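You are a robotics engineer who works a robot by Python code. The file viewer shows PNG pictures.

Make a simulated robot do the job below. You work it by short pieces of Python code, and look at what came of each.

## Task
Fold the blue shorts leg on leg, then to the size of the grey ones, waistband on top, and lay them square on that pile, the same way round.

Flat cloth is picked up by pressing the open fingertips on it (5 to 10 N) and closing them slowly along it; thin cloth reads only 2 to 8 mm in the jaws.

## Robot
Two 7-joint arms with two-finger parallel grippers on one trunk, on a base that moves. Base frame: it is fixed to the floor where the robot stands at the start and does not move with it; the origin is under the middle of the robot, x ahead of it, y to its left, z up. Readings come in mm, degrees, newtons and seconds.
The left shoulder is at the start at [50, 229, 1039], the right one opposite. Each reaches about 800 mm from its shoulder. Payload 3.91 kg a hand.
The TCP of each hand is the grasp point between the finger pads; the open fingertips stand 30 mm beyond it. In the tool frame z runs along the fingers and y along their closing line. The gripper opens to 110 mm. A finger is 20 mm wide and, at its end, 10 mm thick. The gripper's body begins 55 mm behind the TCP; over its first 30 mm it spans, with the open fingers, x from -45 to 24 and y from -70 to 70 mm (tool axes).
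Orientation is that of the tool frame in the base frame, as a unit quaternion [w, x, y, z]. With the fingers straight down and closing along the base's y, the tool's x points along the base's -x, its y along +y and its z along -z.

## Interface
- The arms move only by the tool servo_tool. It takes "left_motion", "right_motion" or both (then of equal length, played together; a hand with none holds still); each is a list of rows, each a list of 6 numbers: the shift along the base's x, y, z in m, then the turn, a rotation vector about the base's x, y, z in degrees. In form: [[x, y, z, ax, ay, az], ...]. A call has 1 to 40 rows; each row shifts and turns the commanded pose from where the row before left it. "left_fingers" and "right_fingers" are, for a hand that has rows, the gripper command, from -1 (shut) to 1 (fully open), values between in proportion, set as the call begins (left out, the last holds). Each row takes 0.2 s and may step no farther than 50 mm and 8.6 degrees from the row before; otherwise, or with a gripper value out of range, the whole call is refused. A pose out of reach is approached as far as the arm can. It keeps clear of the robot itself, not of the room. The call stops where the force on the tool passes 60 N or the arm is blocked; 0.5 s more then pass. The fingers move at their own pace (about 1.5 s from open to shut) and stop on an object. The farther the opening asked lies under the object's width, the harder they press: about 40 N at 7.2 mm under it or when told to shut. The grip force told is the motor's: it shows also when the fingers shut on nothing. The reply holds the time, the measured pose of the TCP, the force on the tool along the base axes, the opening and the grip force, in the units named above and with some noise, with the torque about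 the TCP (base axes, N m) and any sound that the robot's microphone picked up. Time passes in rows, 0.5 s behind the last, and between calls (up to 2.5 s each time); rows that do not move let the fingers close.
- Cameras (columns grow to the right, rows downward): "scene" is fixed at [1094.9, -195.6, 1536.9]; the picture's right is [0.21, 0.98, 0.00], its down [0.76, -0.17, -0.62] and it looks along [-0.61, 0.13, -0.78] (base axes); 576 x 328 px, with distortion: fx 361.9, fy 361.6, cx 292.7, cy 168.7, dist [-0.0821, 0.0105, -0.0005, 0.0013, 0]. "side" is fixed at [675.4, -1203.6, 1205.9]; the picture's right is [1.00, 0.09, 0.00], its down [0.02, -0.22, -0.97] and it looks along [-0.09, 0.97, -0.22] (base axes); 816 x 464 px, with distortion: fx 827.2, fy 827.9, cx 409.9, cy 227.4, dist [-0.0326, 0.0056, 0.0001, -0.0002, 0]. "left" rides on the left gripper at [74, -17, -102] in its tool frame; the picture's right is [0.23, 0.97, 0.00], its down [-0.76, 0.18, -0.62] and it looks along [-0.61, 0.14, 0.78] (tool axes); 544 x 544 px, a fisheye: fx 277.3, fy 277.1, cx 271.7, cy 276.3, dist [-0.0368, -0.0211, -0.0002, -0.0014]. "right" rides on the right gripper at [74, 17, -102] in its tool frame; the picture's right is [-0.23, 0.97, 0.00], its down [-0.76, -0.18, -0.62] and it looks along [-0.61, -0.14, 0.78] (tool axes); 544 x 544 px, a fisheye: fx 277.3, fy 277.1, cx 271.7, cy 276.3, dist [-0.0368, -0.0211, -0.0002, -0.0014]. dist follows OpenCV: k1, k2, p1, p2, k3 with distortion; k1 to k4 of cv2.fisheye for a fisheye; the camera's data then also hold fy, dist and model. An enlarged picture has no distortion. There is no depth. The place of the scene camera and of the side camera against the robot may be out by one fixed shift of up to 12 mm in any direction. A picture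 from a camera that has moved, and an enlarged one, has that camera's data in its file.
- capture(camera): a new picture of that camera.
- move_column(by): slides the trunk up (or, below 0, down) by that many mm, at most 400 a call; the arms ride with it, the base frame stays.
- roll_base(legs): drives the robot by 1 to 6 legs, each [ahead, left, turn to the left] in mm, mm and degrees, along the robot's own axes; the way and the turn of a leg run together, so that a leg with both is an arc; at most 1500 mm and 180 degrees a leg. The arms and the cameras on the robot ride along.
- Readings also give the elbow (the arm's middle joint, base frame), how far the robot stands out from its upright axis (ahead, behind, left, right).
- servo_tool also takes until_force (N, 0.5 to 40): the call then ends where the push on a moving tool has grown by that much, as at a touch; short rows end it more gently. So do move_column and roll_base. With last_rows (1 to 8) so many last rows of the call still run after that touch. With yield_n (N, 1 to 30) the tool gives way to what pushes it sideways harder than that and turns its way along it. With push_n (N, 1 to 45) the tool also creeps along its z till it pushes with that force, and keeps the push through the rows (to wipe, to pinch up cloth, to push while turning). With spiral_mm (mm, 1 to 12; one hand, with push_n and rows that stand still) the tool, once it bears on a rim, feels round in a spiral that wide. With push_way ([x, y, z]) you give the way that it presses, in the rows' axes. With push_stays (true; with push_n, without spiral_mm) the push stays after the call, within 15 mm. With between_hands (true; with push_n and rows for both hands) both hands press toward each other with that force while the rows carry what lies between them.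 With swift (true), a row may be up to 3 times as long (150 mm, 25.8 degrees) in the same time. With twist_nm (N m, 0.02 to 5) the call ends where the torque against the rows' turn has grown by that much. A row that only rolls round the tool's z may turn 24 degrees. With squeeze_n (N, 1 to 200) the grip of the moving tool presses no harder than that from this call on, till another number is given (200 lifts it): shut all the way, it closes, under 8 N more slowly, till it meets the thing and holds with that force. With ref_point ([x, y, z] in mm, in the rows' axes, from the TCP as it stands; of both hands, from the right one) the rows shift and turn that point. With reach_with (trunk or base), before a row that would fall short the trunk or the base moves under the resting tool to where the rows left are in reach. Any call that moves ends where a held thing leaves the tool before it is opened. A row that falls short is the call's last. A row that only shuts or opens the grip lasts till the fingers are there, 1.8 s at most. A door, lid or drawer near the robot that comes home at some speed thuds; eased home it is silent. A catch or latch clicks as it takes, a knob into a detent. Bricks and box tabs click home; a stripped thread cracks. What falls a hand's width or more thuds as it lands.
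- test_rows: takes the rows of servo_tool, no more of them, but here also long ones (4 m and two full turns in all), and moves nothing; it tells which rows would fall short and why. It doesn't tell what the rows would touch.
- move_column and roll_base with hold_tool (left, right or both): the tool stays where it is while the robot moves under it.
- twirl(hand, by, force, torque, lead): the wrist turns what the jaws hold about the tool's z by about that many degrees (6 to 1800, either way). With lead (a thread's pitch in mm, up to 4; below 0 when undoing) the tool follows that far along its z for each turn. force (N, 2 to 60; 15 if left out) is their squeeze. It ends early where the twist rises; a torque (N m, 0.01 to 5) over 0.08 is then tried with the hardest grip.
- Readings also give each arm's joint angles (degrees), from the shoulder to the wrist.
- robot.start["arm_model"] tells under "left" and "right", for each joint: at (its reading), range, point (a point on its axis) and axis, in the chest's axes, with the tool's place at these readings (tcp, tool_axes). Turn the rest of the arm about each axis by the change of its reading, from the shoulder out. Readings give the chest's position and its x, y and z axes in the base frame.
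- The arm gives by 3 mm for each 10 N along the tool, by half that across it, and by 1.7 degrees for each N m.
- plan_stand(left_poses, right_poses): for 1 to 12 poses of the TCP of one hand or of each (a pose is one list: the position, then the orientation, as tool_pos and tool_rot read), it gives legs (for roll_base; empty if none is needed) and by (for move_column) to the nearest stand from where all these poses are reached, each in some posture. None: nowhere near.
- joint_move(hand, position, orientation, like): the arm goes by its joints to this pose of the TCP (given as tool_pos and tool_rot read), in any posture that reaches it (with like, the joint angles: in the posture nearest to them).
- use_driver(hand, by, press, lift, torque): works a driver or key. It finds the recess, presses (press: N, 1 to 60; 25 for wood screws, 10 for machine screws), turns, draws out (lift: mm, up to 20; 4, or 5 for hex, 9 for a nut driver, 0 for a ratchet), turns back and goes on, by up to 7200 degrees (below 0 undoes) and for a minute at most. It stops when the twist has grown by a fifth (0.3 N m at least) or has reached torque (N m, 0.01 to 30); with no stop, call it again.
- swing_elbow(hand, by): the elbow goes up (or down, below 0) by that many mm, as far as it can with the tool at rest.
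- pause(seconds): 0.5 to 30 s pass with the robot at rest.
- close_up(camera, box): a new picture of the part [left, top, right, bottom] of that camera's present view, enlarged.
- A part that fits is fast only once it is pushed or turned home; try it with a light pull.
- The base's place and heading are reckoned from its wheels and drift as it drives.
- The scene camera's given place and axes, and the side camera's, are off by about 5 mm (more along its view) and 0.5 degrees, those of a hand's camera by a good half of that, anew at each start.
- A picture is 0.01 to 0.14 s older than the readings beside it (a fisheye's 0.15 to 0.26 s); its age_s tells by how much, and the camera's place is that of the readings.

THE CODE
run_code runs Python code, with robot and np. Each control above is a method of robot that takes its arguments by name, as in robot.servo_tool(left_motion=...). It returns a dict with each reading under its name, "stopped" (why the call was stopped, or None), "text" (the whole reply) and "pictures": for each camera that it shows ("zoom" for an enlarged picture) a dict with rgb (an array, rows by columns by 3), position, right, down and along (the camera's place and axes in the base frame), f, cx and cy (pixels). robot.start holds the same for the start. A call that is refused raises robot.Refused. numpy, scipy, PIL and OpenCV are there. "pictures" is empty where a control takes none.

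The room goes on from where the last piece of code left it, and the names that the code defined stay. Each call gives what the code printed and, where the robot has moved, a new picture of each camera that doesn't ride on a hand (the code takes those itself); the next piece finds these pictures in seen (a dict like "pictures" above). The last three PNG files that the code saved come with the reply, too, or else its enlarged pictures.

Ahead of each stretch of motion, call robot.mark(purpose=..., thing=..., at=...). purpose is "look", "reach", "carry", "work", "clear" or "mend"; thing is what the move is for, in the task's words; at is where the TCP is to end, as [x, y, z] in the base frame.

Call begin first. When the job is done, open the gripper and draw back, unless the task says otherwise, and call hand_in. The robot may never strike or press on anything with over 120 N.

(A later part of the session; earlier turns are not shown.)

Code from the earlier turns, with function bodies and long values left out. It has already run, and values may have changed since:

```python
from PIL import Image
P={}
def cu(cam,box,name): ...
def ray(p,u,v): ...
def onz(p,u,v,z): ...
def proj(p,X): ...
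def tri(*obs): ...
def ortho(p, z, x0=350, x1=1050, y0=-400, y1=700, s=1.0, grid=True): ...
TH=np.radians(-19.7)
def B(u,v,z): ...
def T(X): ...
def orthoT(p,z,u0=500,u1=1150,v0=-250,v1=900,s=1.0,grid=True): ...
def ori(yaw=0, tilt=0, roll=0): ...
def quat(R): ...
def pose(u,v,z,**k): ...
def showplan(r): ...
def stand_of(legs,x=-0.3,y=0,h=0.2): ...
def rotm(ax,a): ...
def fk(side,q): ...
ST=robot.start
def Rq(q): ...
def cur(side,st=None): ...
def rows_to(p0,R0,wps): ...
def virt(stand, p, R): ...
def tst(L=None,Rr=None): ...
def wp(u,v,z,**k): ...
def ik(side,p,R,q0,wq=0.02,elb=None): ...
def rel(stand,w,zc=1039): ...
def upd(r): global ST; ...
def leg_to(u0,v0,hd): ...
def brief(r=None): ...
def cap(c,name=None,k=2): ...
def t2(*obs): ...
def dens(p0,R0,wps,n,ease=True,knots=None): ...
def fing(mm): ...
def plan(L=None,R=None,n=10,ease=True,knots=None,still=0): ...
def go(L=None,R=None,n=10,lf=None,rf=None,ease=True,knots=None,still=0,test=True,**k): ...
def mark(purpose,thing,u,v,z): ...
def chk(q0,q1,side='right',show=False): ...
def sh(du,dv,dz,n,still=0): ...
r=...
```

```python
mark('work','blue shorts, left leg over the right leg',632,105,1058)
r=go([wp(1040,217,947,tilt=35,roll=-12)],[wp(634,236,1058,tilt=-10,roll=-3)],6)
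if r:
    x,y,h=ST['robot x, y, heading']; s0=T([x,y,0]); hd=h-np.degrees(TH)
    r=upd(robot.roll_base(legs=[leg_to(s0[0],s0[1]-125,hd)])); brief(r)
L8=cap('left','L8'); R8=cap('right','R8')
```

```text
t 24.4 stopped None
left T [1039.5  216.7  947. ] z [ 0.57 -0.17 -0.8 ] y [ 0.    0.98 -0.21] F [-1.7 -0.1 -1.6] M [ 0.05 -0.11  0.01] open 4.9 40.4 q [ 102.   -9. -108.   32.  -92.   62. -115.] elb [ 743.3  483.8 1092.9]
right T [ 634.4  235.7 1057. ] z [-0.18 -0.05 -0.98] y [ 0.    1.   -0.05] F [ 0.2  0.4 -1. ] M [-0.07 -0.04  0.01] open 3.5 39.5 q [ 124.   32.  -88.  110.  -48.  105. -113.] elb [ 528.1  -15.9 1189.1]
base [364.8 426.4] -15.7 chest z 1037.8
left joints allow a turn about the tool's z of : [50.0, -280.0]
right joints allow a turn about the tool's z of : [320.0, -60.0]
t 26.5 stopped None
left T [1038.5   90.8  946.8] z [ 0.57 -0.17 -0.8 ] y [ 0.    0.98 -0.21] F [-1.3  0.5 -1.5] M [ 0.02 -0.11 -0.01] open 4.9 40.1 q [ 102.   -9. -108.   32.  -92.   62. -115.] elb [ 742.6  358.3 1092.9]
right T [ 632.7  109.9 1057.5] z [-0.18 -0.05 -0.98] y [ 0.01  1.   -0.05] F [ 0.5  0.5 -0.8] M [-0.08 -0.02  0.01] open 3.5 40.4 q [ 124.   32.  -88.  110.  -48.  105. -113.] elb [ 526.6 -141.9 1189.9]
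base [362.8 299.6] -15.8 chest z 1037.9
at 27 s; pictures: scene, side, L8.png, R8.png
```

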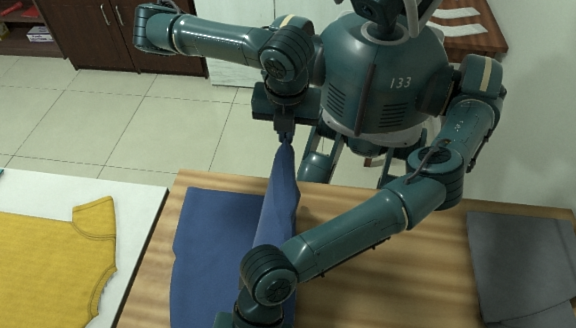

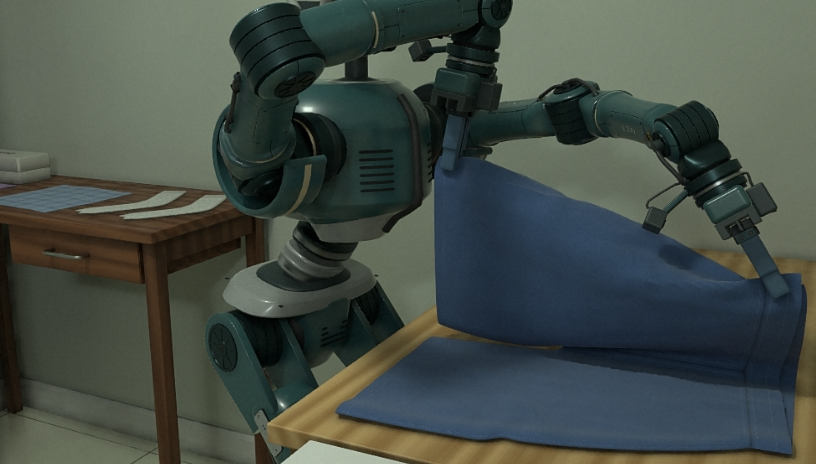

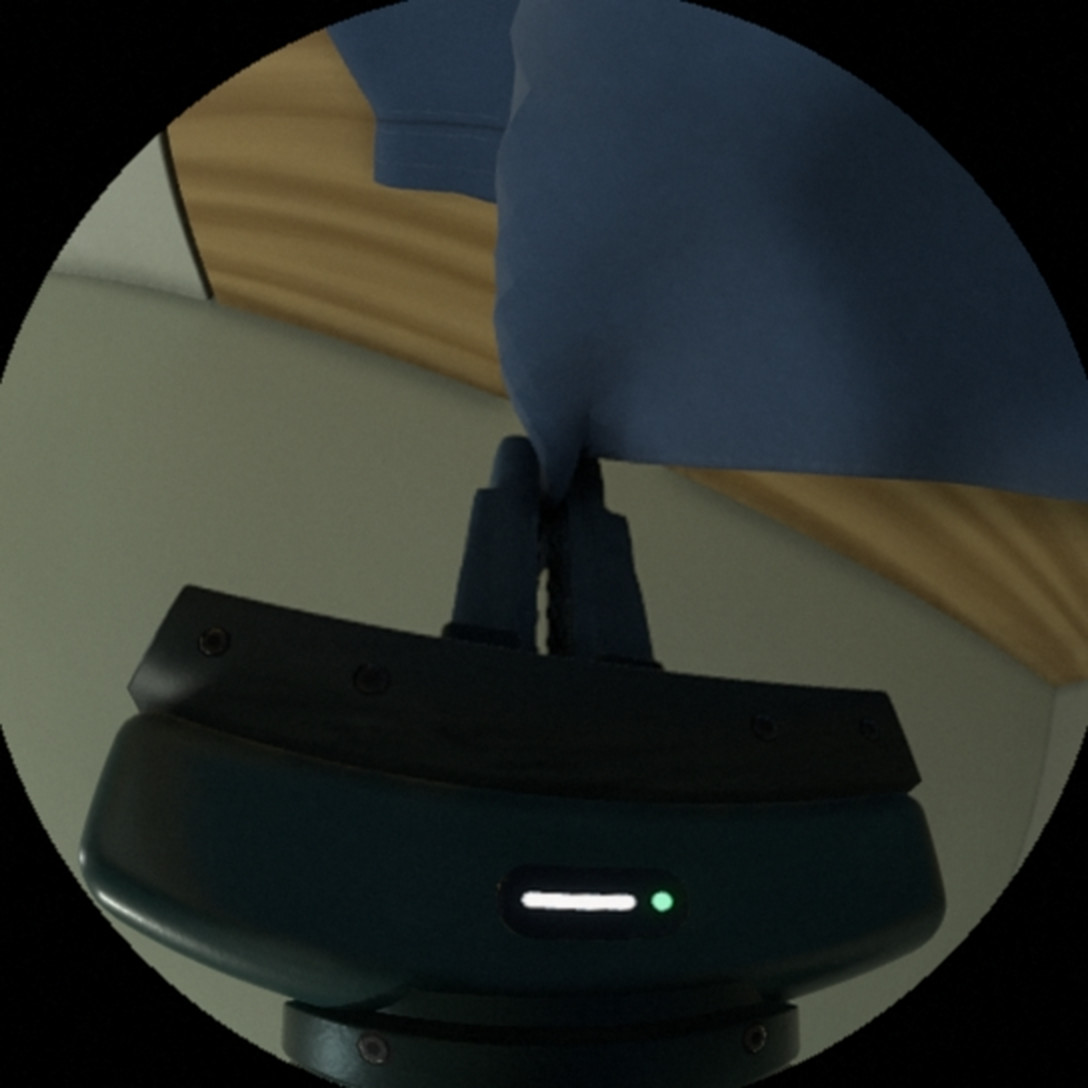

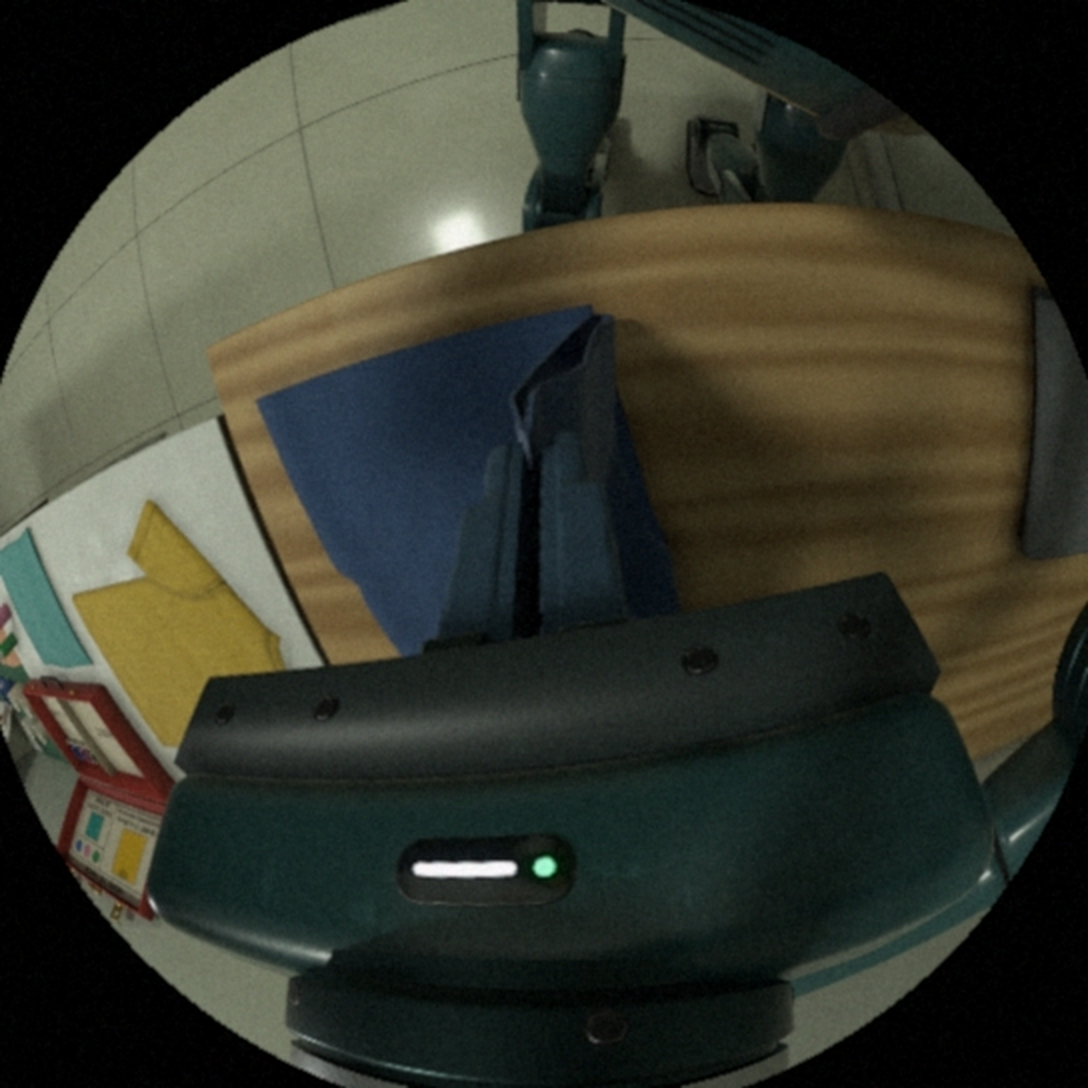

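```python
pr=P['right']
print('leg foot',T(onz(pr,501/2,291/2,0)),T(onz(pr,519/2,292/2,0)))
for z in (500,600,650,700): print(z,T(onz(pr,457/2,428/2,z)),T(onz(pr,492/2,430/2,z)))
print('knee now',T(onz(R8,523/2,205/2,475)),T(onz(R8,603/2,200/2,475)))
print('knee start',onz(pr,553/2,130/2,475).round(),onz(pr,633/2,130/2,475).round(),onz(pr,595/2,150/2,475).round())
print('thigh now',T(onz(R8,520/2,80/2,620)))
for z in (780,785):
    print('hem',T(onz(R8,257/2,402/2,z)),T(onz(R8,591/2,306/2,z)),'tcorner',T(onz(R8,209/2,349/2,z)))
print('waist R',T(onz(L8,376/2,122/2,793)),T(onz(L8,375/2,181/2,803)))
```

```text
leg foot [ 559.9 -193.6    0. ] [ 558.6 -155.6    0. ]
500 [ 653.8 -209.1  500. ] [ 652.3 -161.5  500. ]
600 [ 604.8 -197.3  600. ] [ 603.6 -156.7  600. ]
650 [ 580.3 -191.3  650. ] [ 579.2 -154.3  650. ]
700 [ 555.8 -185.4  700. ] [ 554.8 -151.9  700. ]
knee now [470.6  67.3 475. ] [485.5 163.2 475. ]
knee start [ 182. -202.  475.] [ 198. -108.  475.] [ 219. -160.  475.]
thigh now [345.6 112.  620. ]
hem [ 599.9 -157.8  780. ] [601.4 124.  780. ] tcorner [ 536.7 -191.8  780. ]
hem [ 599.6 -154.1  785. ] [601.1 124.1 785. ] tcorner [ 537.2 -187.7  785. ]
waist R [1045.   -41.6  793. ] [1075.   -35.9  803. ]
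at 27 s; pictures: none, as the robot has not moved
```

```python
mark('work','blue shorts, left leg over the right leg',634,-95,880)
r=upd(robot.roll_base(legs=[leg_to(370,142,-15.8)],hold_tool='both')); brief(r)
r=go([wp(1039,45,915,tilt=33,roll=0),wp(1039,10,868,tilt=32,roll=8)],[wp(634,-25,995,tilt=-8,roll=10),wp(634,-100,890,tilt=-8,roll=20)],14,knots=[0,0.55,1])
L9=cap('left','L9'); R9=cap('right','R9')
```

```text
t 31.4 stopped None
left T [1039.3   89.2  946.5] z [ 0.57 -0.17 -0.8 ] y [ 0.    0.98 -0.21] F [-1.5 -0.  -1.9] M [ 0.05 -0.15  0.02] open 4.9 40.3 q [ 111.   24. -112.   76.  -99.   58. -103.] elb [ 776.8  378.  1132.9]
right T [ 634.1  108.8 1057.8] z [-0.18 -0.05 -0.98] y [ 0.01  1.   -0.05] F [ 0.4  0.  -1.1] M [-0.02 -0.03  0.01] open 3.5 39.9 q [ 127.    6.  -86.   98.  -43.   96. -100.] elb [ 593.  -173.2 1224.1]
base [370.8 138.6] -15.7 chest z 1037.7
t 34.7 stopped None
left T [1039.1   10.3  868. ] z [ 0.53  0.12 -0.84] y [-0.    0.99  0.14] F [-1.4 -0.2 -1.5] M [-0.03 -0.15  0.  ] open 4.9 39.9 q [  99.   -3. -117.   45.  -97.   70. -114.] elb [ 768.3  230.7 1078.8]
right T [ 634.  -100.5  889.8] z [-0.14  0.34 -0.93] y [-0.    0.94  0.34] F [ 0.4  0.1 -0.5] M [-0.05  0.02  0.01] open 3.5 40.5 q [  99.   58.  -94.  126.  -65.   80. -132.] elb [ 459.2 -386.9 1065. ]
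base [370.8 138.5] -15.7 chest z 1037.6
left joints allow a turn about the tool's z of : [50.0, -290.0]
right joints allow a turn about the tool's z of : [320.0, -40.0]
at 35 s; pictures: scene, side, L9.png, R9.png
```

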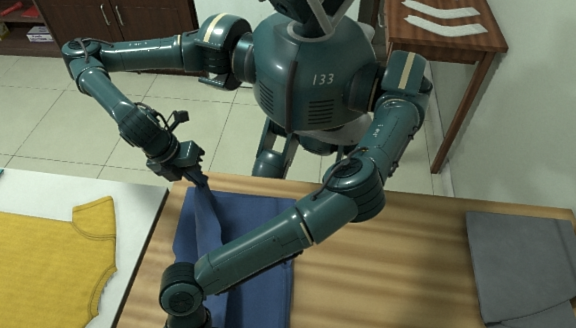

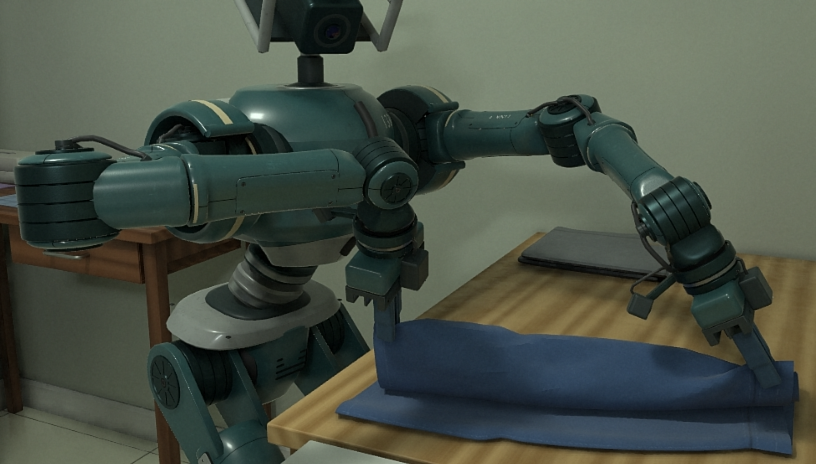

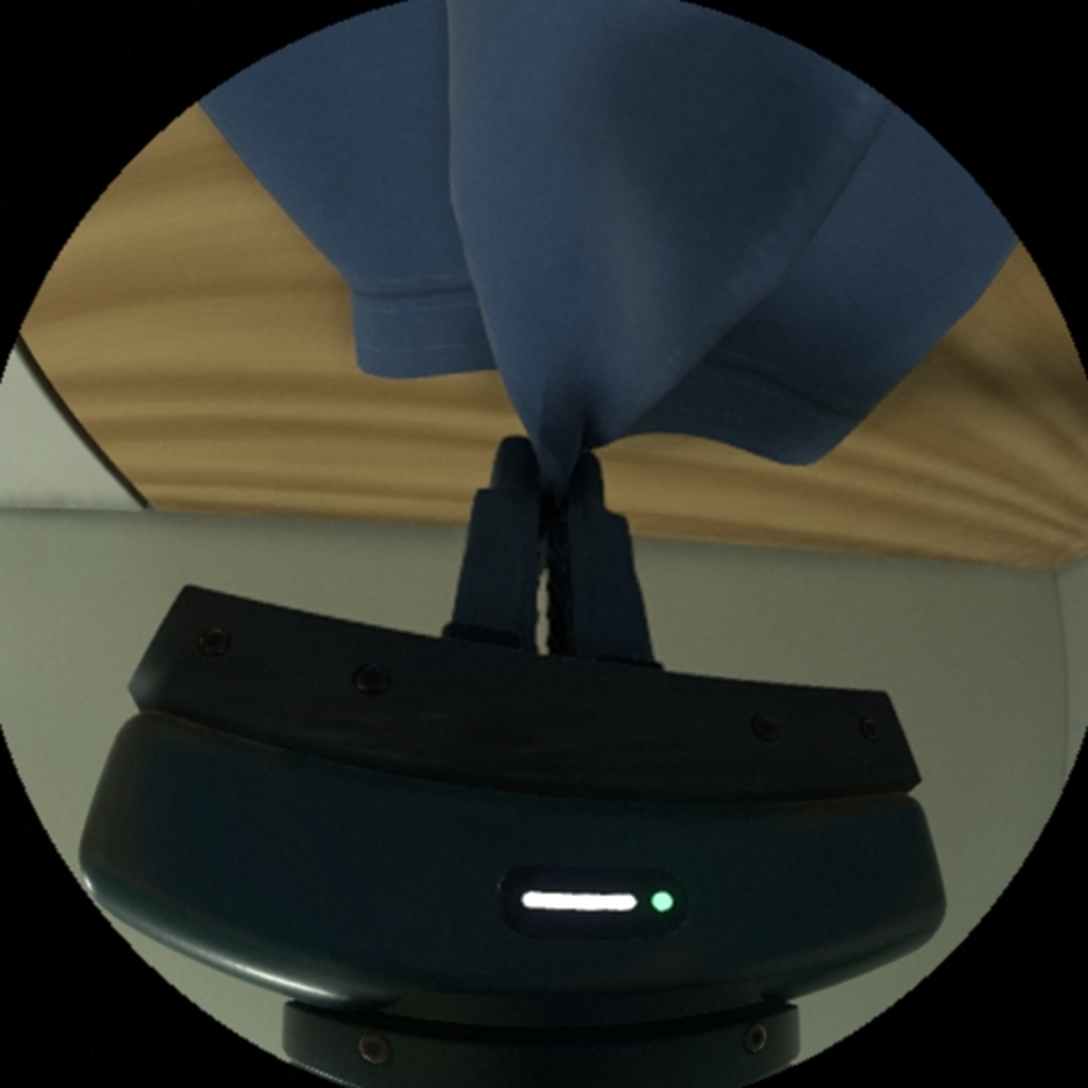

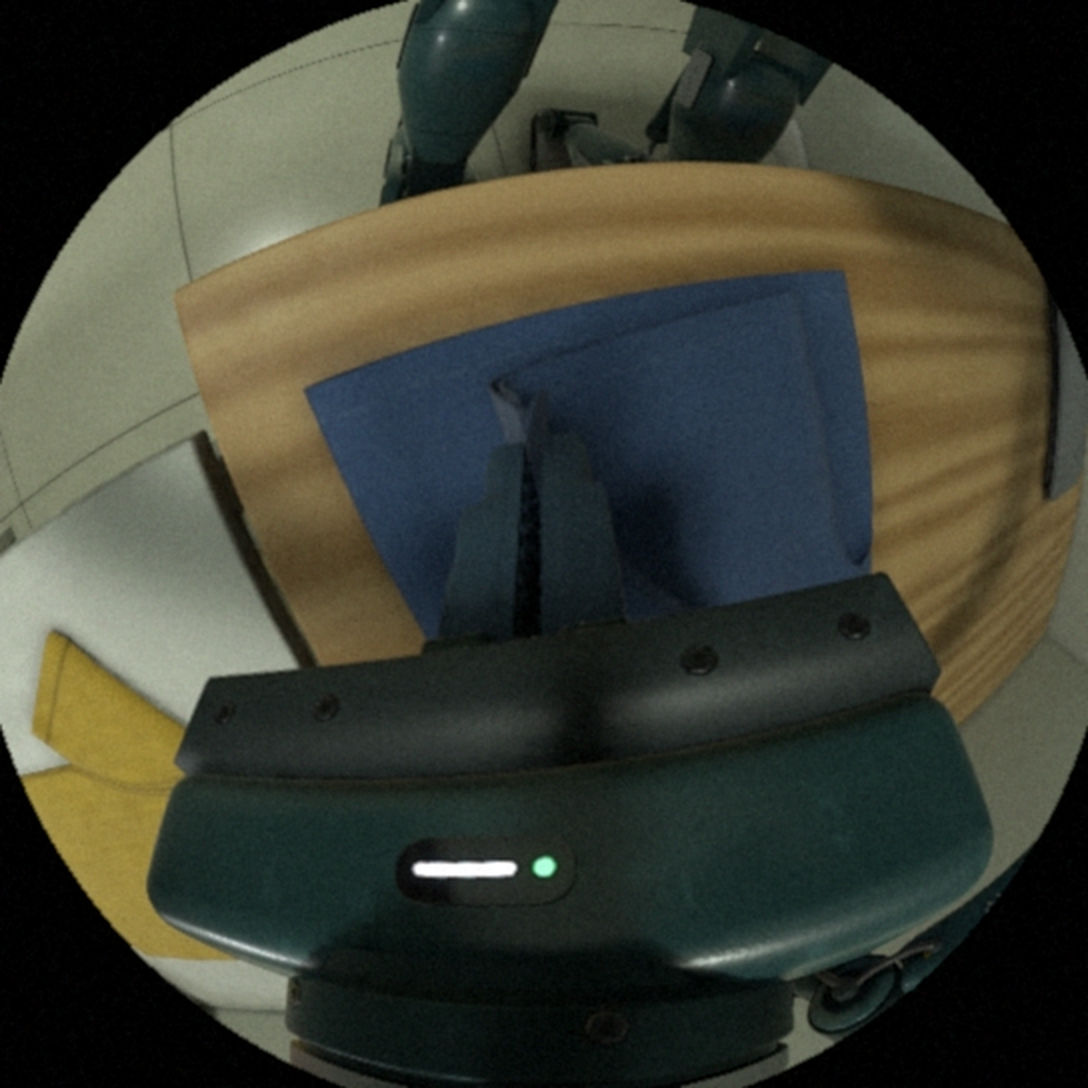

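```python
print('lower waist seam',t2((L8,188,61),(L9,177,145)),T(onz(L9,177,145,793)))
print('lower waist corner',t2((L8,187.5,90.5),(L9,179,183)),T(onz(L9,179,183,803)))
print('fold waist',T(onz(L9,405,231,805)),T(onz(L9,432,209,797)))
print('lower hem',T(onz(R9,152,195,781)),T(onz(R9,422,135,781)),'upper inner',T(onz(R9,399,146,787)),'table',T(onz(R9,88,146,778)))
print('crotch',T(onz(R9,431,282,785)))
Image.fromarray(orthoT(R9,784,520,900,-220,230,2.2)).save('o1.png')
Image.fromarray(orthoT(L9,795,880,1150,-150,250,2.5)).save('o2.png')
p=cu('side',[320,290,816,464],'s_now')
```

```text
lower waist seam (array([1051.4,  -48.1,  782.7]), [0.0, 0.0]) [1041.3  -45.3  793. ]
lower waist corner (array([1092. ,  -49.1,  783.3]), [0.8, 0.8]) [1067.1  -44.1  803. ]
fold waist [1094.5  143.8  805. ] [1063.5  155.4  797. ]
lower hem [ 595.8 -157.5  781. ] [597.8 123.9 781. ] upper inner [607.2  77.1 787. ] table [ 533.2 -198.   778. ]
crotch [795.3 130.9 785. ]
s_now {'position': array([  675.4, -1203.6,  1205.9]), 'right': array([0.9957, 0.093 , 0.    ]), 'down': array([ 0.0209, -0.2233, -0.9745]), 'along': array([-0.0906,  0.9703, -0.2243]), 'f': 1348.5, 'cx': 146.9, 'cy': 65.1, 'age_s': 0.049, 'rgb': (459, 816, 3)}
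at 35 s; pictures: o1.png, o2.png, s_now.png
```

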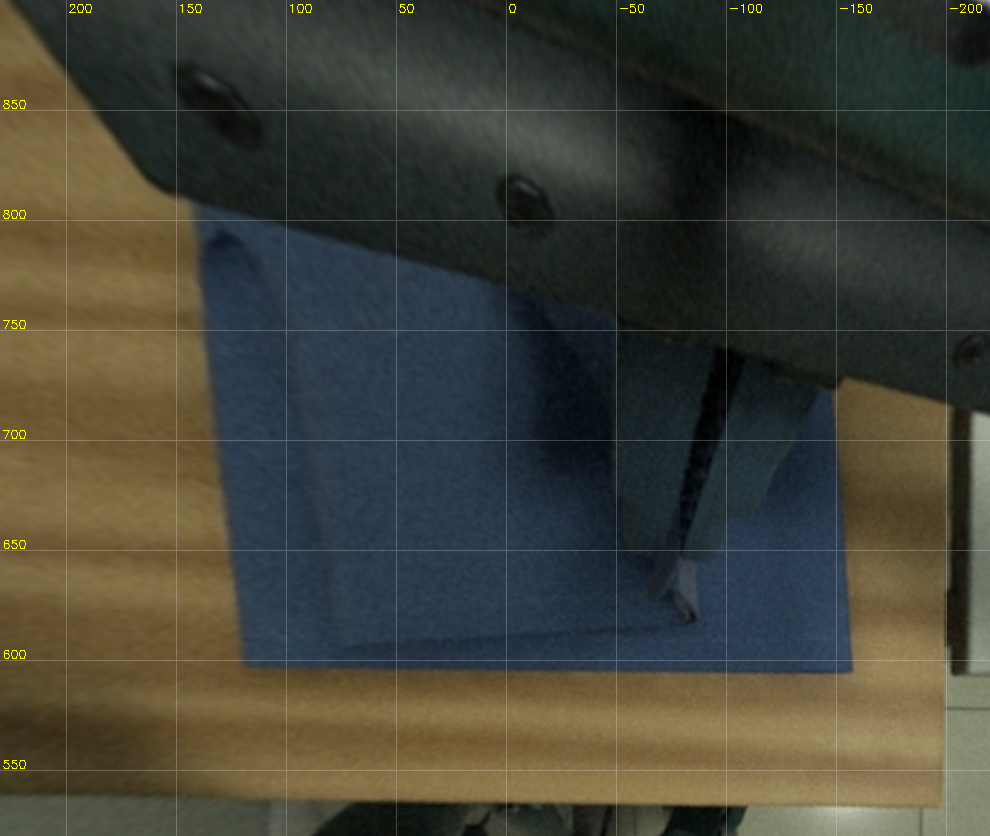

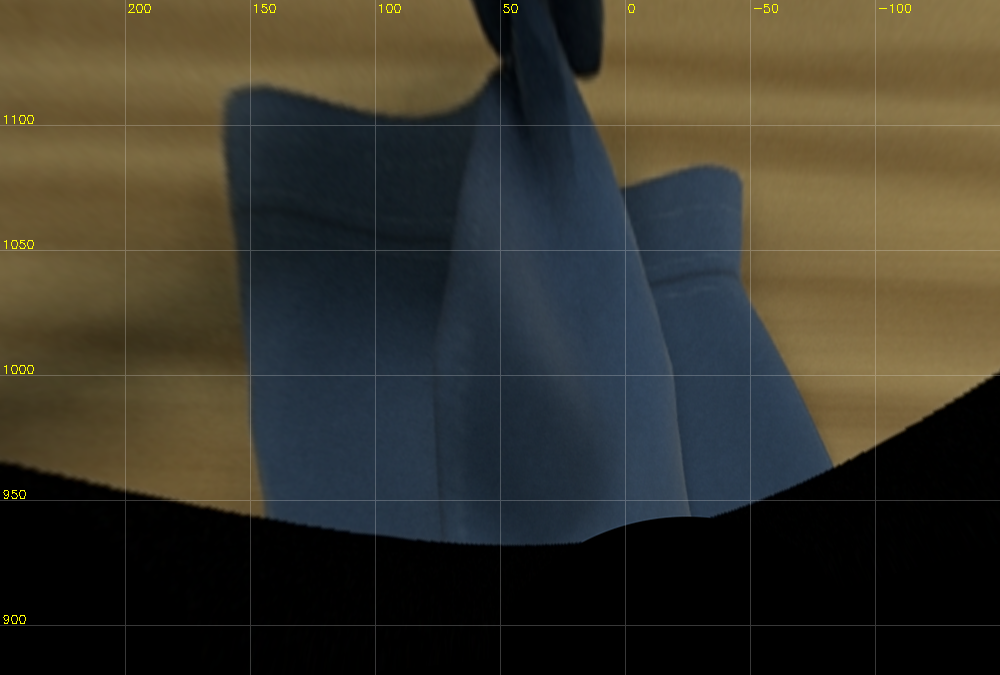

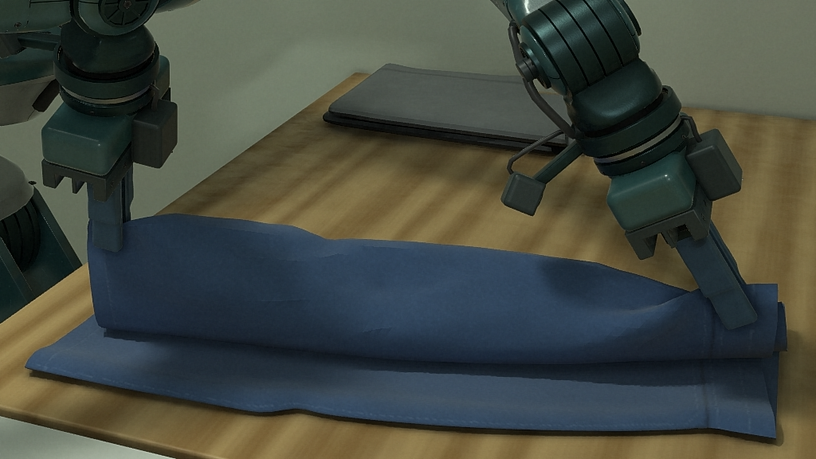

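```python
def wt(u,v,z,**k):
    R=ori(**k); return (B(u,v,z)-30*R.as_matrix()[:,2],R)
def tip(s):
    p,R=cur(s); return T(p+30*R.as_matrix()[:,2])
print(tip('left'),tip('right'))
mark('work','blue shorts, left leg onto the right leg',626,-100,845)
r=go([wt(1055,10,826,tilt=32,roll=12)],[wt(624,-84,820,tilt=-8,roll=38)],8)
L10=cap('left','L10'); R10=cap('right','R10')
Image.fromarray(orthoT(R10,785,520,900,-220,230,2.2)).save('o1.png')
```

```text
[1055.    13.8  842.8] [629.7 -90.3 861.9]
t 37.1 stopped None
left T [1038.5    4.1  851.9] z [ 0.53  0.17 -0.83] y [0.01 0.98 0.21] F [-1.4 -0.6 -1.9] M [ 0.   -0.22  0.  ] open 4.9 40.5 q [  96.   -8. -118.   37.  -97.   72. -118.] elb [ 759.6  207.1 1062. ]
right T [ 628.6 -102.8  843.9] z [-0.13  0.61 -0.78] y [0.   0.79 0.62] F [-0.   0.4 -0.3] M [-0.07 -0.06 -0.04] open 3.5 40.3 q [  86.   67.  -95.  124.  -60.   67. -151.] elb [ 416.3 -400.1 1026. ]
base [370.8 138.5] -15.7 chest z 1037.6
left joints allow a turn about the tool's z of : [50.0, -290.0]
right joints allow a turn about the tool's z of : [340.0, -20.0]
at 38 s; pictures: scene, side, L10.png, R10.png, o1.png
```

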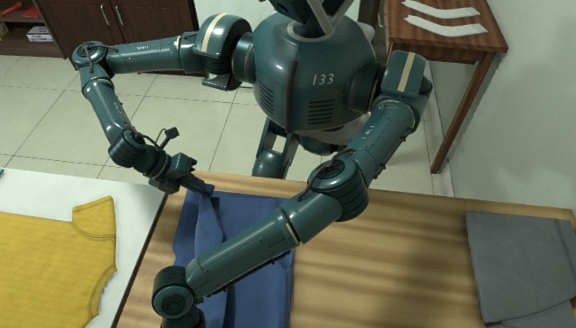

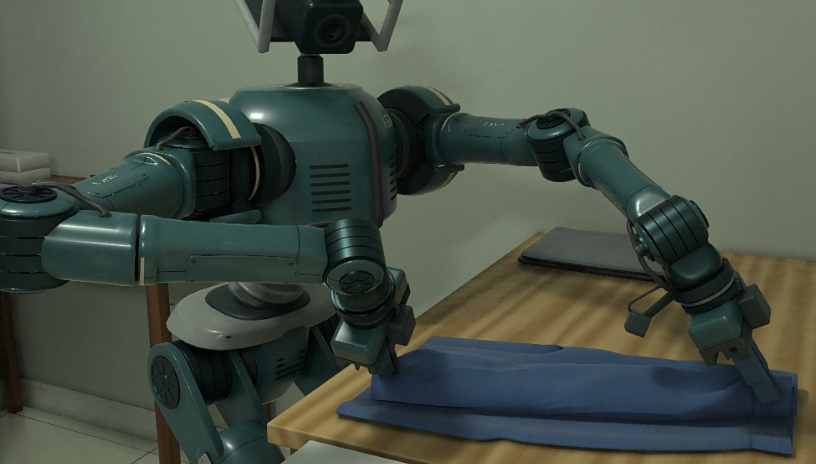

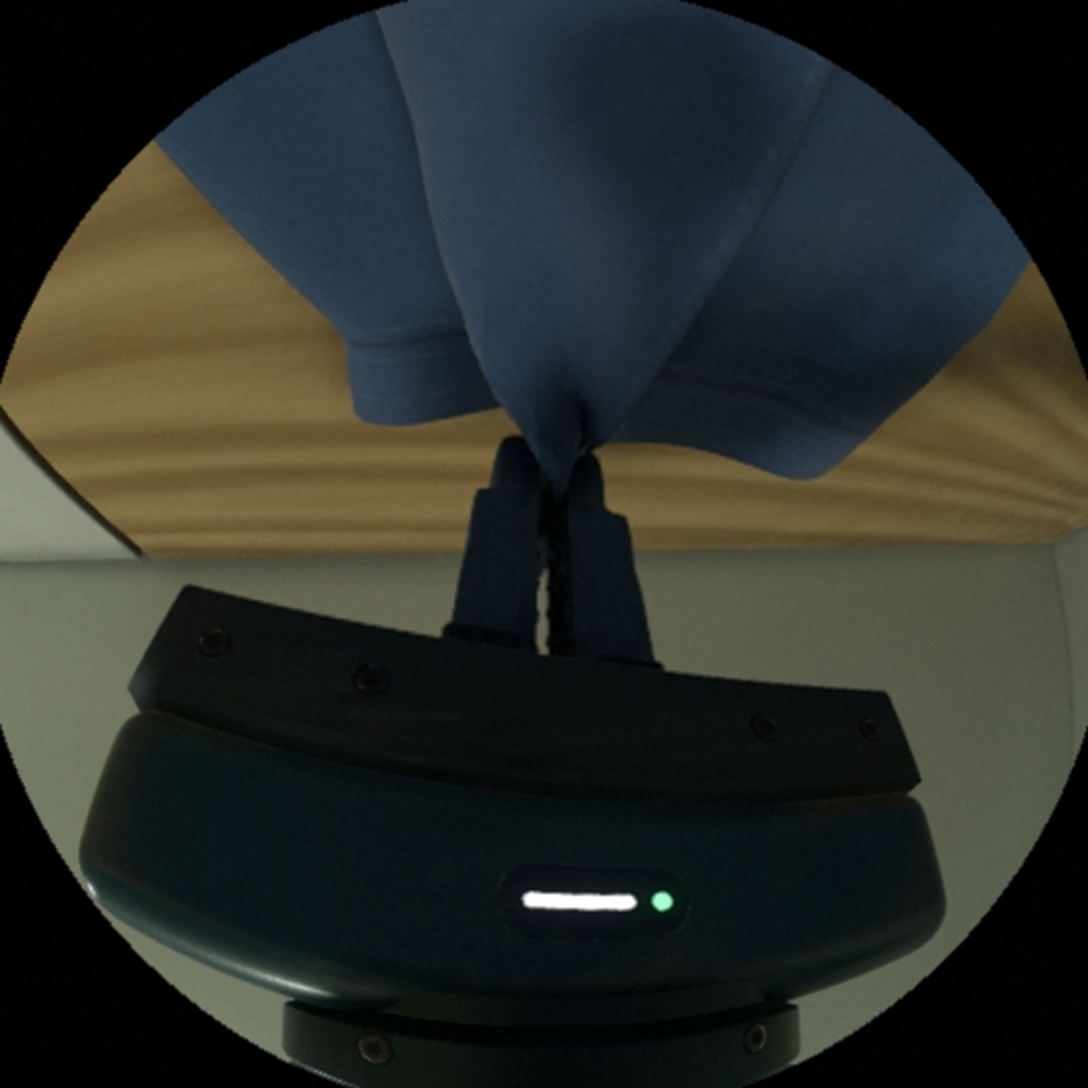

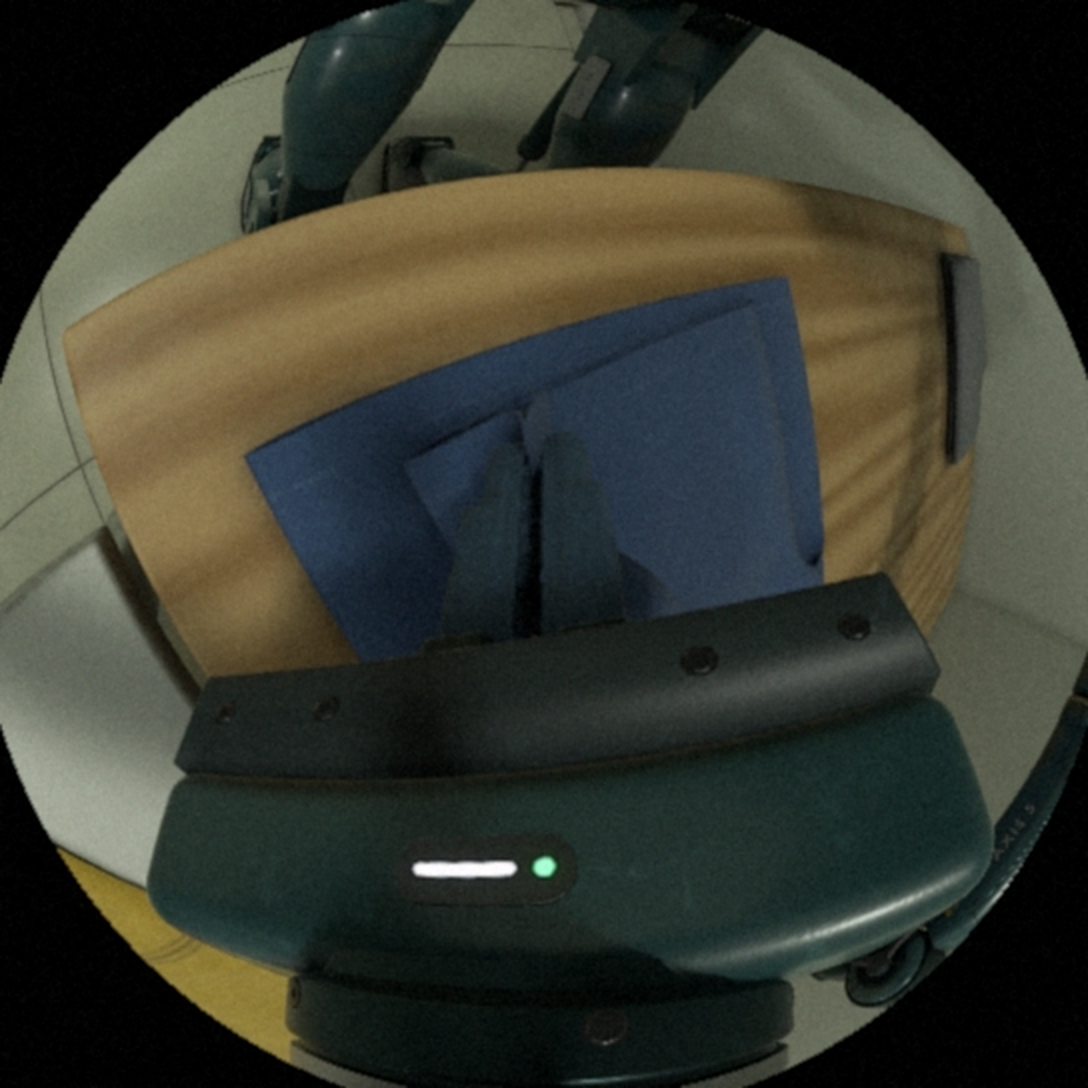

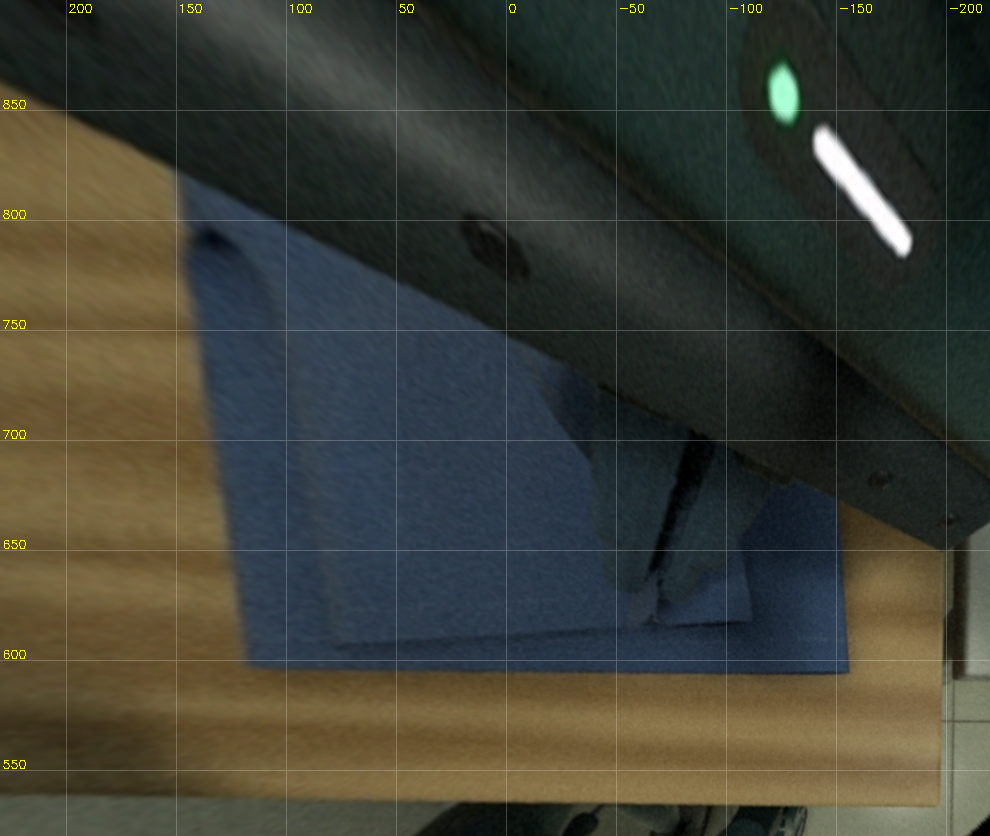

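```python
mark('mend','blue shorts, left leg',632,160,1062)
r=go([wt(1054,65,872,tilt=32,roll=5),wt(1054,150,924,tilt=32,roll=0)],[wt(620,15,925,tilt=-14,roll=20),wt(620,160,1033,tilt=-22,roll=5)],16,knots=[0,0.45,1])
L11=cap('left','L11'); R11=cap('right','R11')
```

```text
t 41.8 stopped None
left T [1038.1  150.1  948.7] z [ 0.53  0.01 -0.85] y [-0.    1.    0.01] F [-2.2 -0.1 -1. ] M [ 0.07 -0.09  0.  ] open 4.9 40.4 q [ 113.   28. -114.   77.  -96.   68. -113.] elb [ 770.5  395.9 1142.2]
right T [ 631.2  158.5 1060.9] z [-0.38  0.08 -0.92] y [-0.    1.    0.09] F [ 1.2  0.4 -1.2] M [ 0.   -0.03  0.02] open 3.5 39.9 q [ 122.   -1.  -85.   89.  -35.   95. -103.] elb [ 617.4 -143.3 1201. ]
base [370.8 138.5] -15.7 chest z 1036.9
left joints allow a turn about the tool's z of : [60.0, -290.0]
right joints allow a turn about the tool's z of : [170.0, -80.0]
at 43 s; pictures: scene, side, L11.png, R11.png
```

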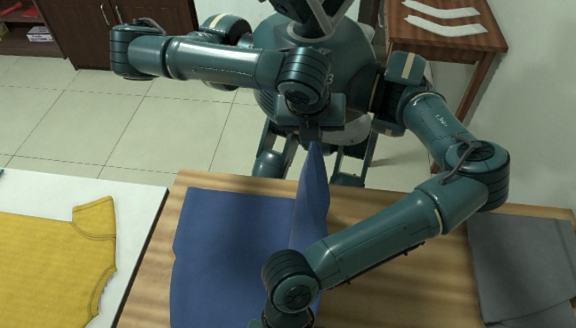

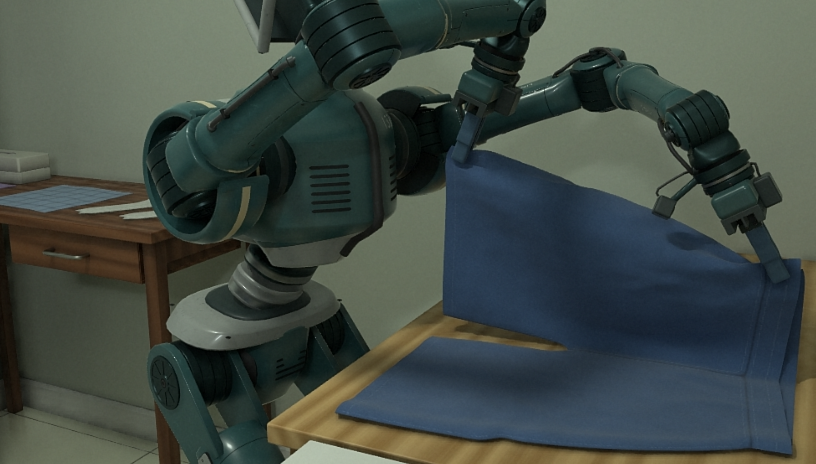

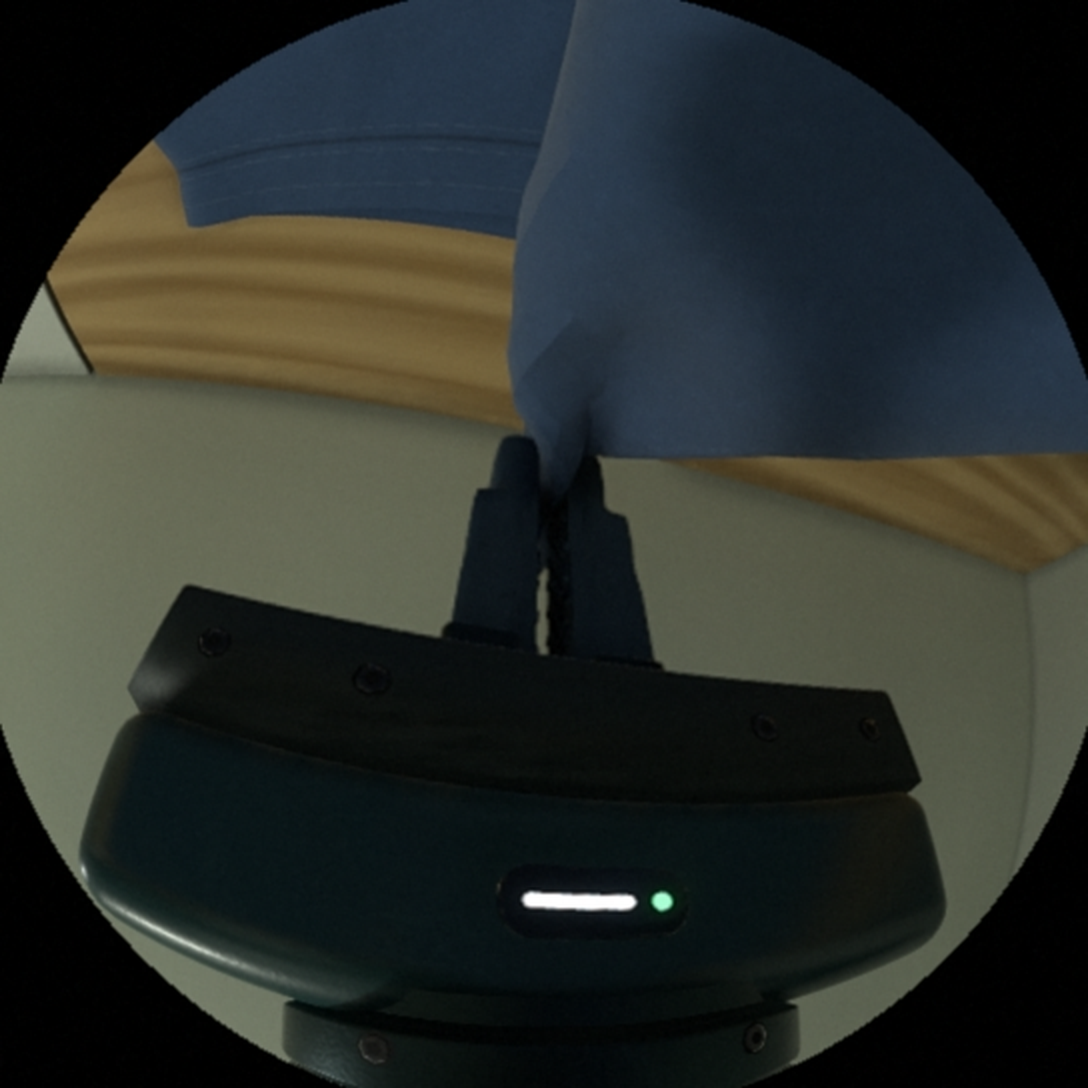

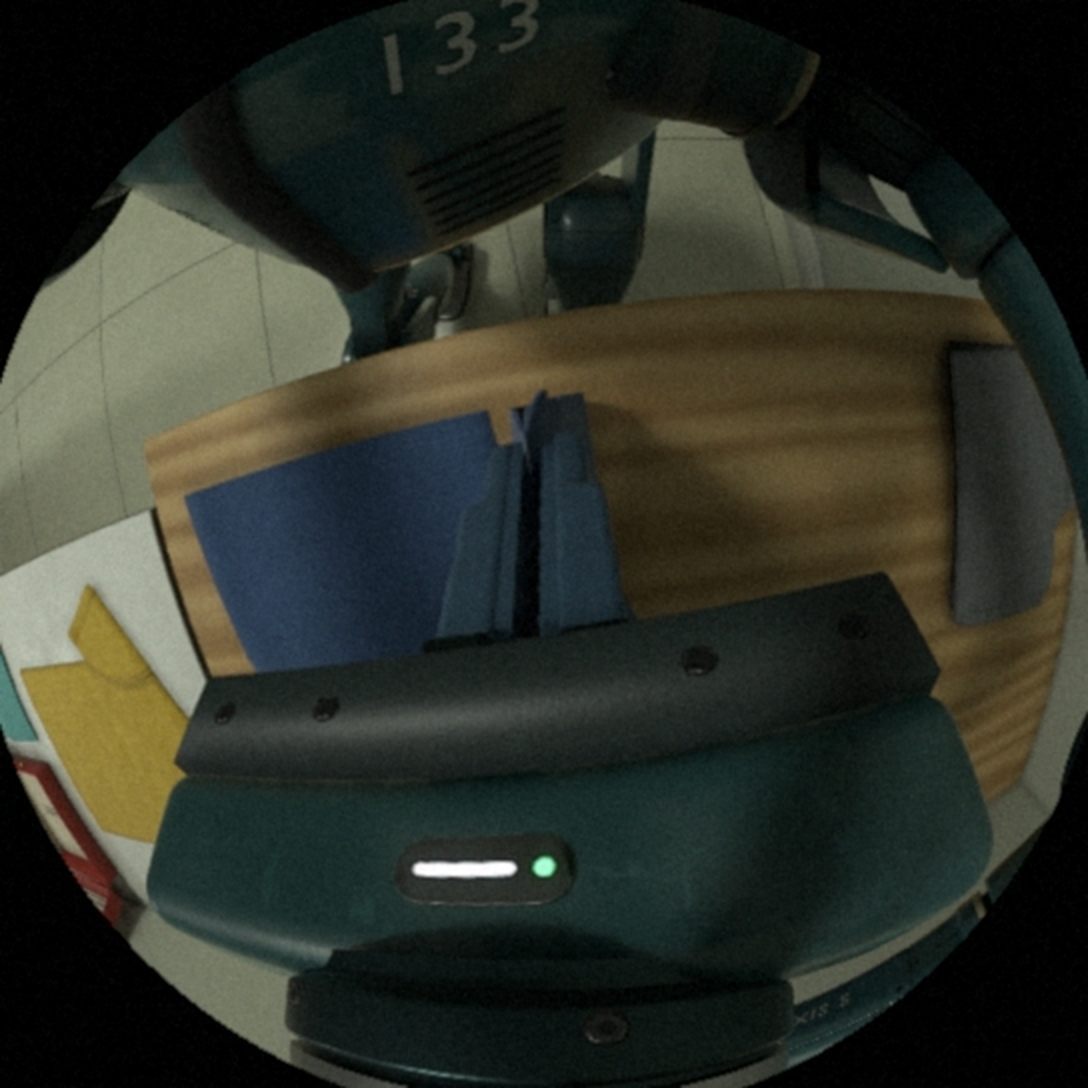

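```python
sdn=seen['side']
print('hanging corner',t2((R11,291.5,197),(sdn,444,314)))
print('lower inner',t2((R11,243.5,205.5),(sdn,431,337)),'lower outer',t2((R11,93,247.5),(sdn,336,411)))
print(T(onz(R11,243.5,205.5,781)),T(onz(R11,93,247.5,781)))
print(tip('left'),tip('right'))
```

```text
hanging corner (array([595.4, 188.8, 801.1]), [7.6, 7.6])
lower inner (array([597.7, 122.4, 787.2]), [2.5, 2.5]) lower outer (array([ 595.5, -149.6,  789.4]), [0.2, 0.2])
[600.  122.7 781. ] [ 595.5 -156.1  781. ]
[1054.   150.5  923.2] [ 619.8  160.9 1033.3]
at 43 s; pictures: none, as the robot has not moved
```

```python
mark('work','blue shorts, left leg onto the right leg',620,0,925)
r=go([wt(1054,118,912,tilt=32,roll=2),wt(1054,70,868,tilt=32,roll=6)],[wt(617,110,1017,tilt=-20,roll=10),wt(615,10,900,tilt=-12,roll=22)],14,knots=[0,0.3,1])
L12=cap('left','L12'); R12=cap('right','R12')
Image.fromarray(orthoT(R12,785,520,900,-220,230,2.2)).save('o1.png')
```

```text
t 46.3 stopped None
left T [1037.9   67.5  893.5] z [ 0.53  0.08 -0.84] y [0.   1.   0.09] F [-1.6 -0.4 -1.7] M [ 0.03 -0.15  0.01] open 4.9 39.9 q [ 106.   11. -117.   63.  -98.   68. -110.] elb [ 781.4  303.2 1112.9]
right T [620.8  -1.9 926.5] z [-0.2   0.36 -0.91] y [0.   0.93 0.37] F [-0.3  0.5 -0.3] M [-0.1  -0.09 -0.02] open 3.5 39.6 q [ 103.   42.  -92.  127.  -58.   74. -116.] elb [ 534.2 -344.  1095. ]
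base [370.8 138.5] -15.7 chest z 1038.7
left joints allow a turn about the tool's z of : [60.0, -280.0]
right joints allow a turn about the tool's z of : [340.0, -60.0]
at 47 s; pictures: scene, side, L12.png, R12.png, o1.png
```

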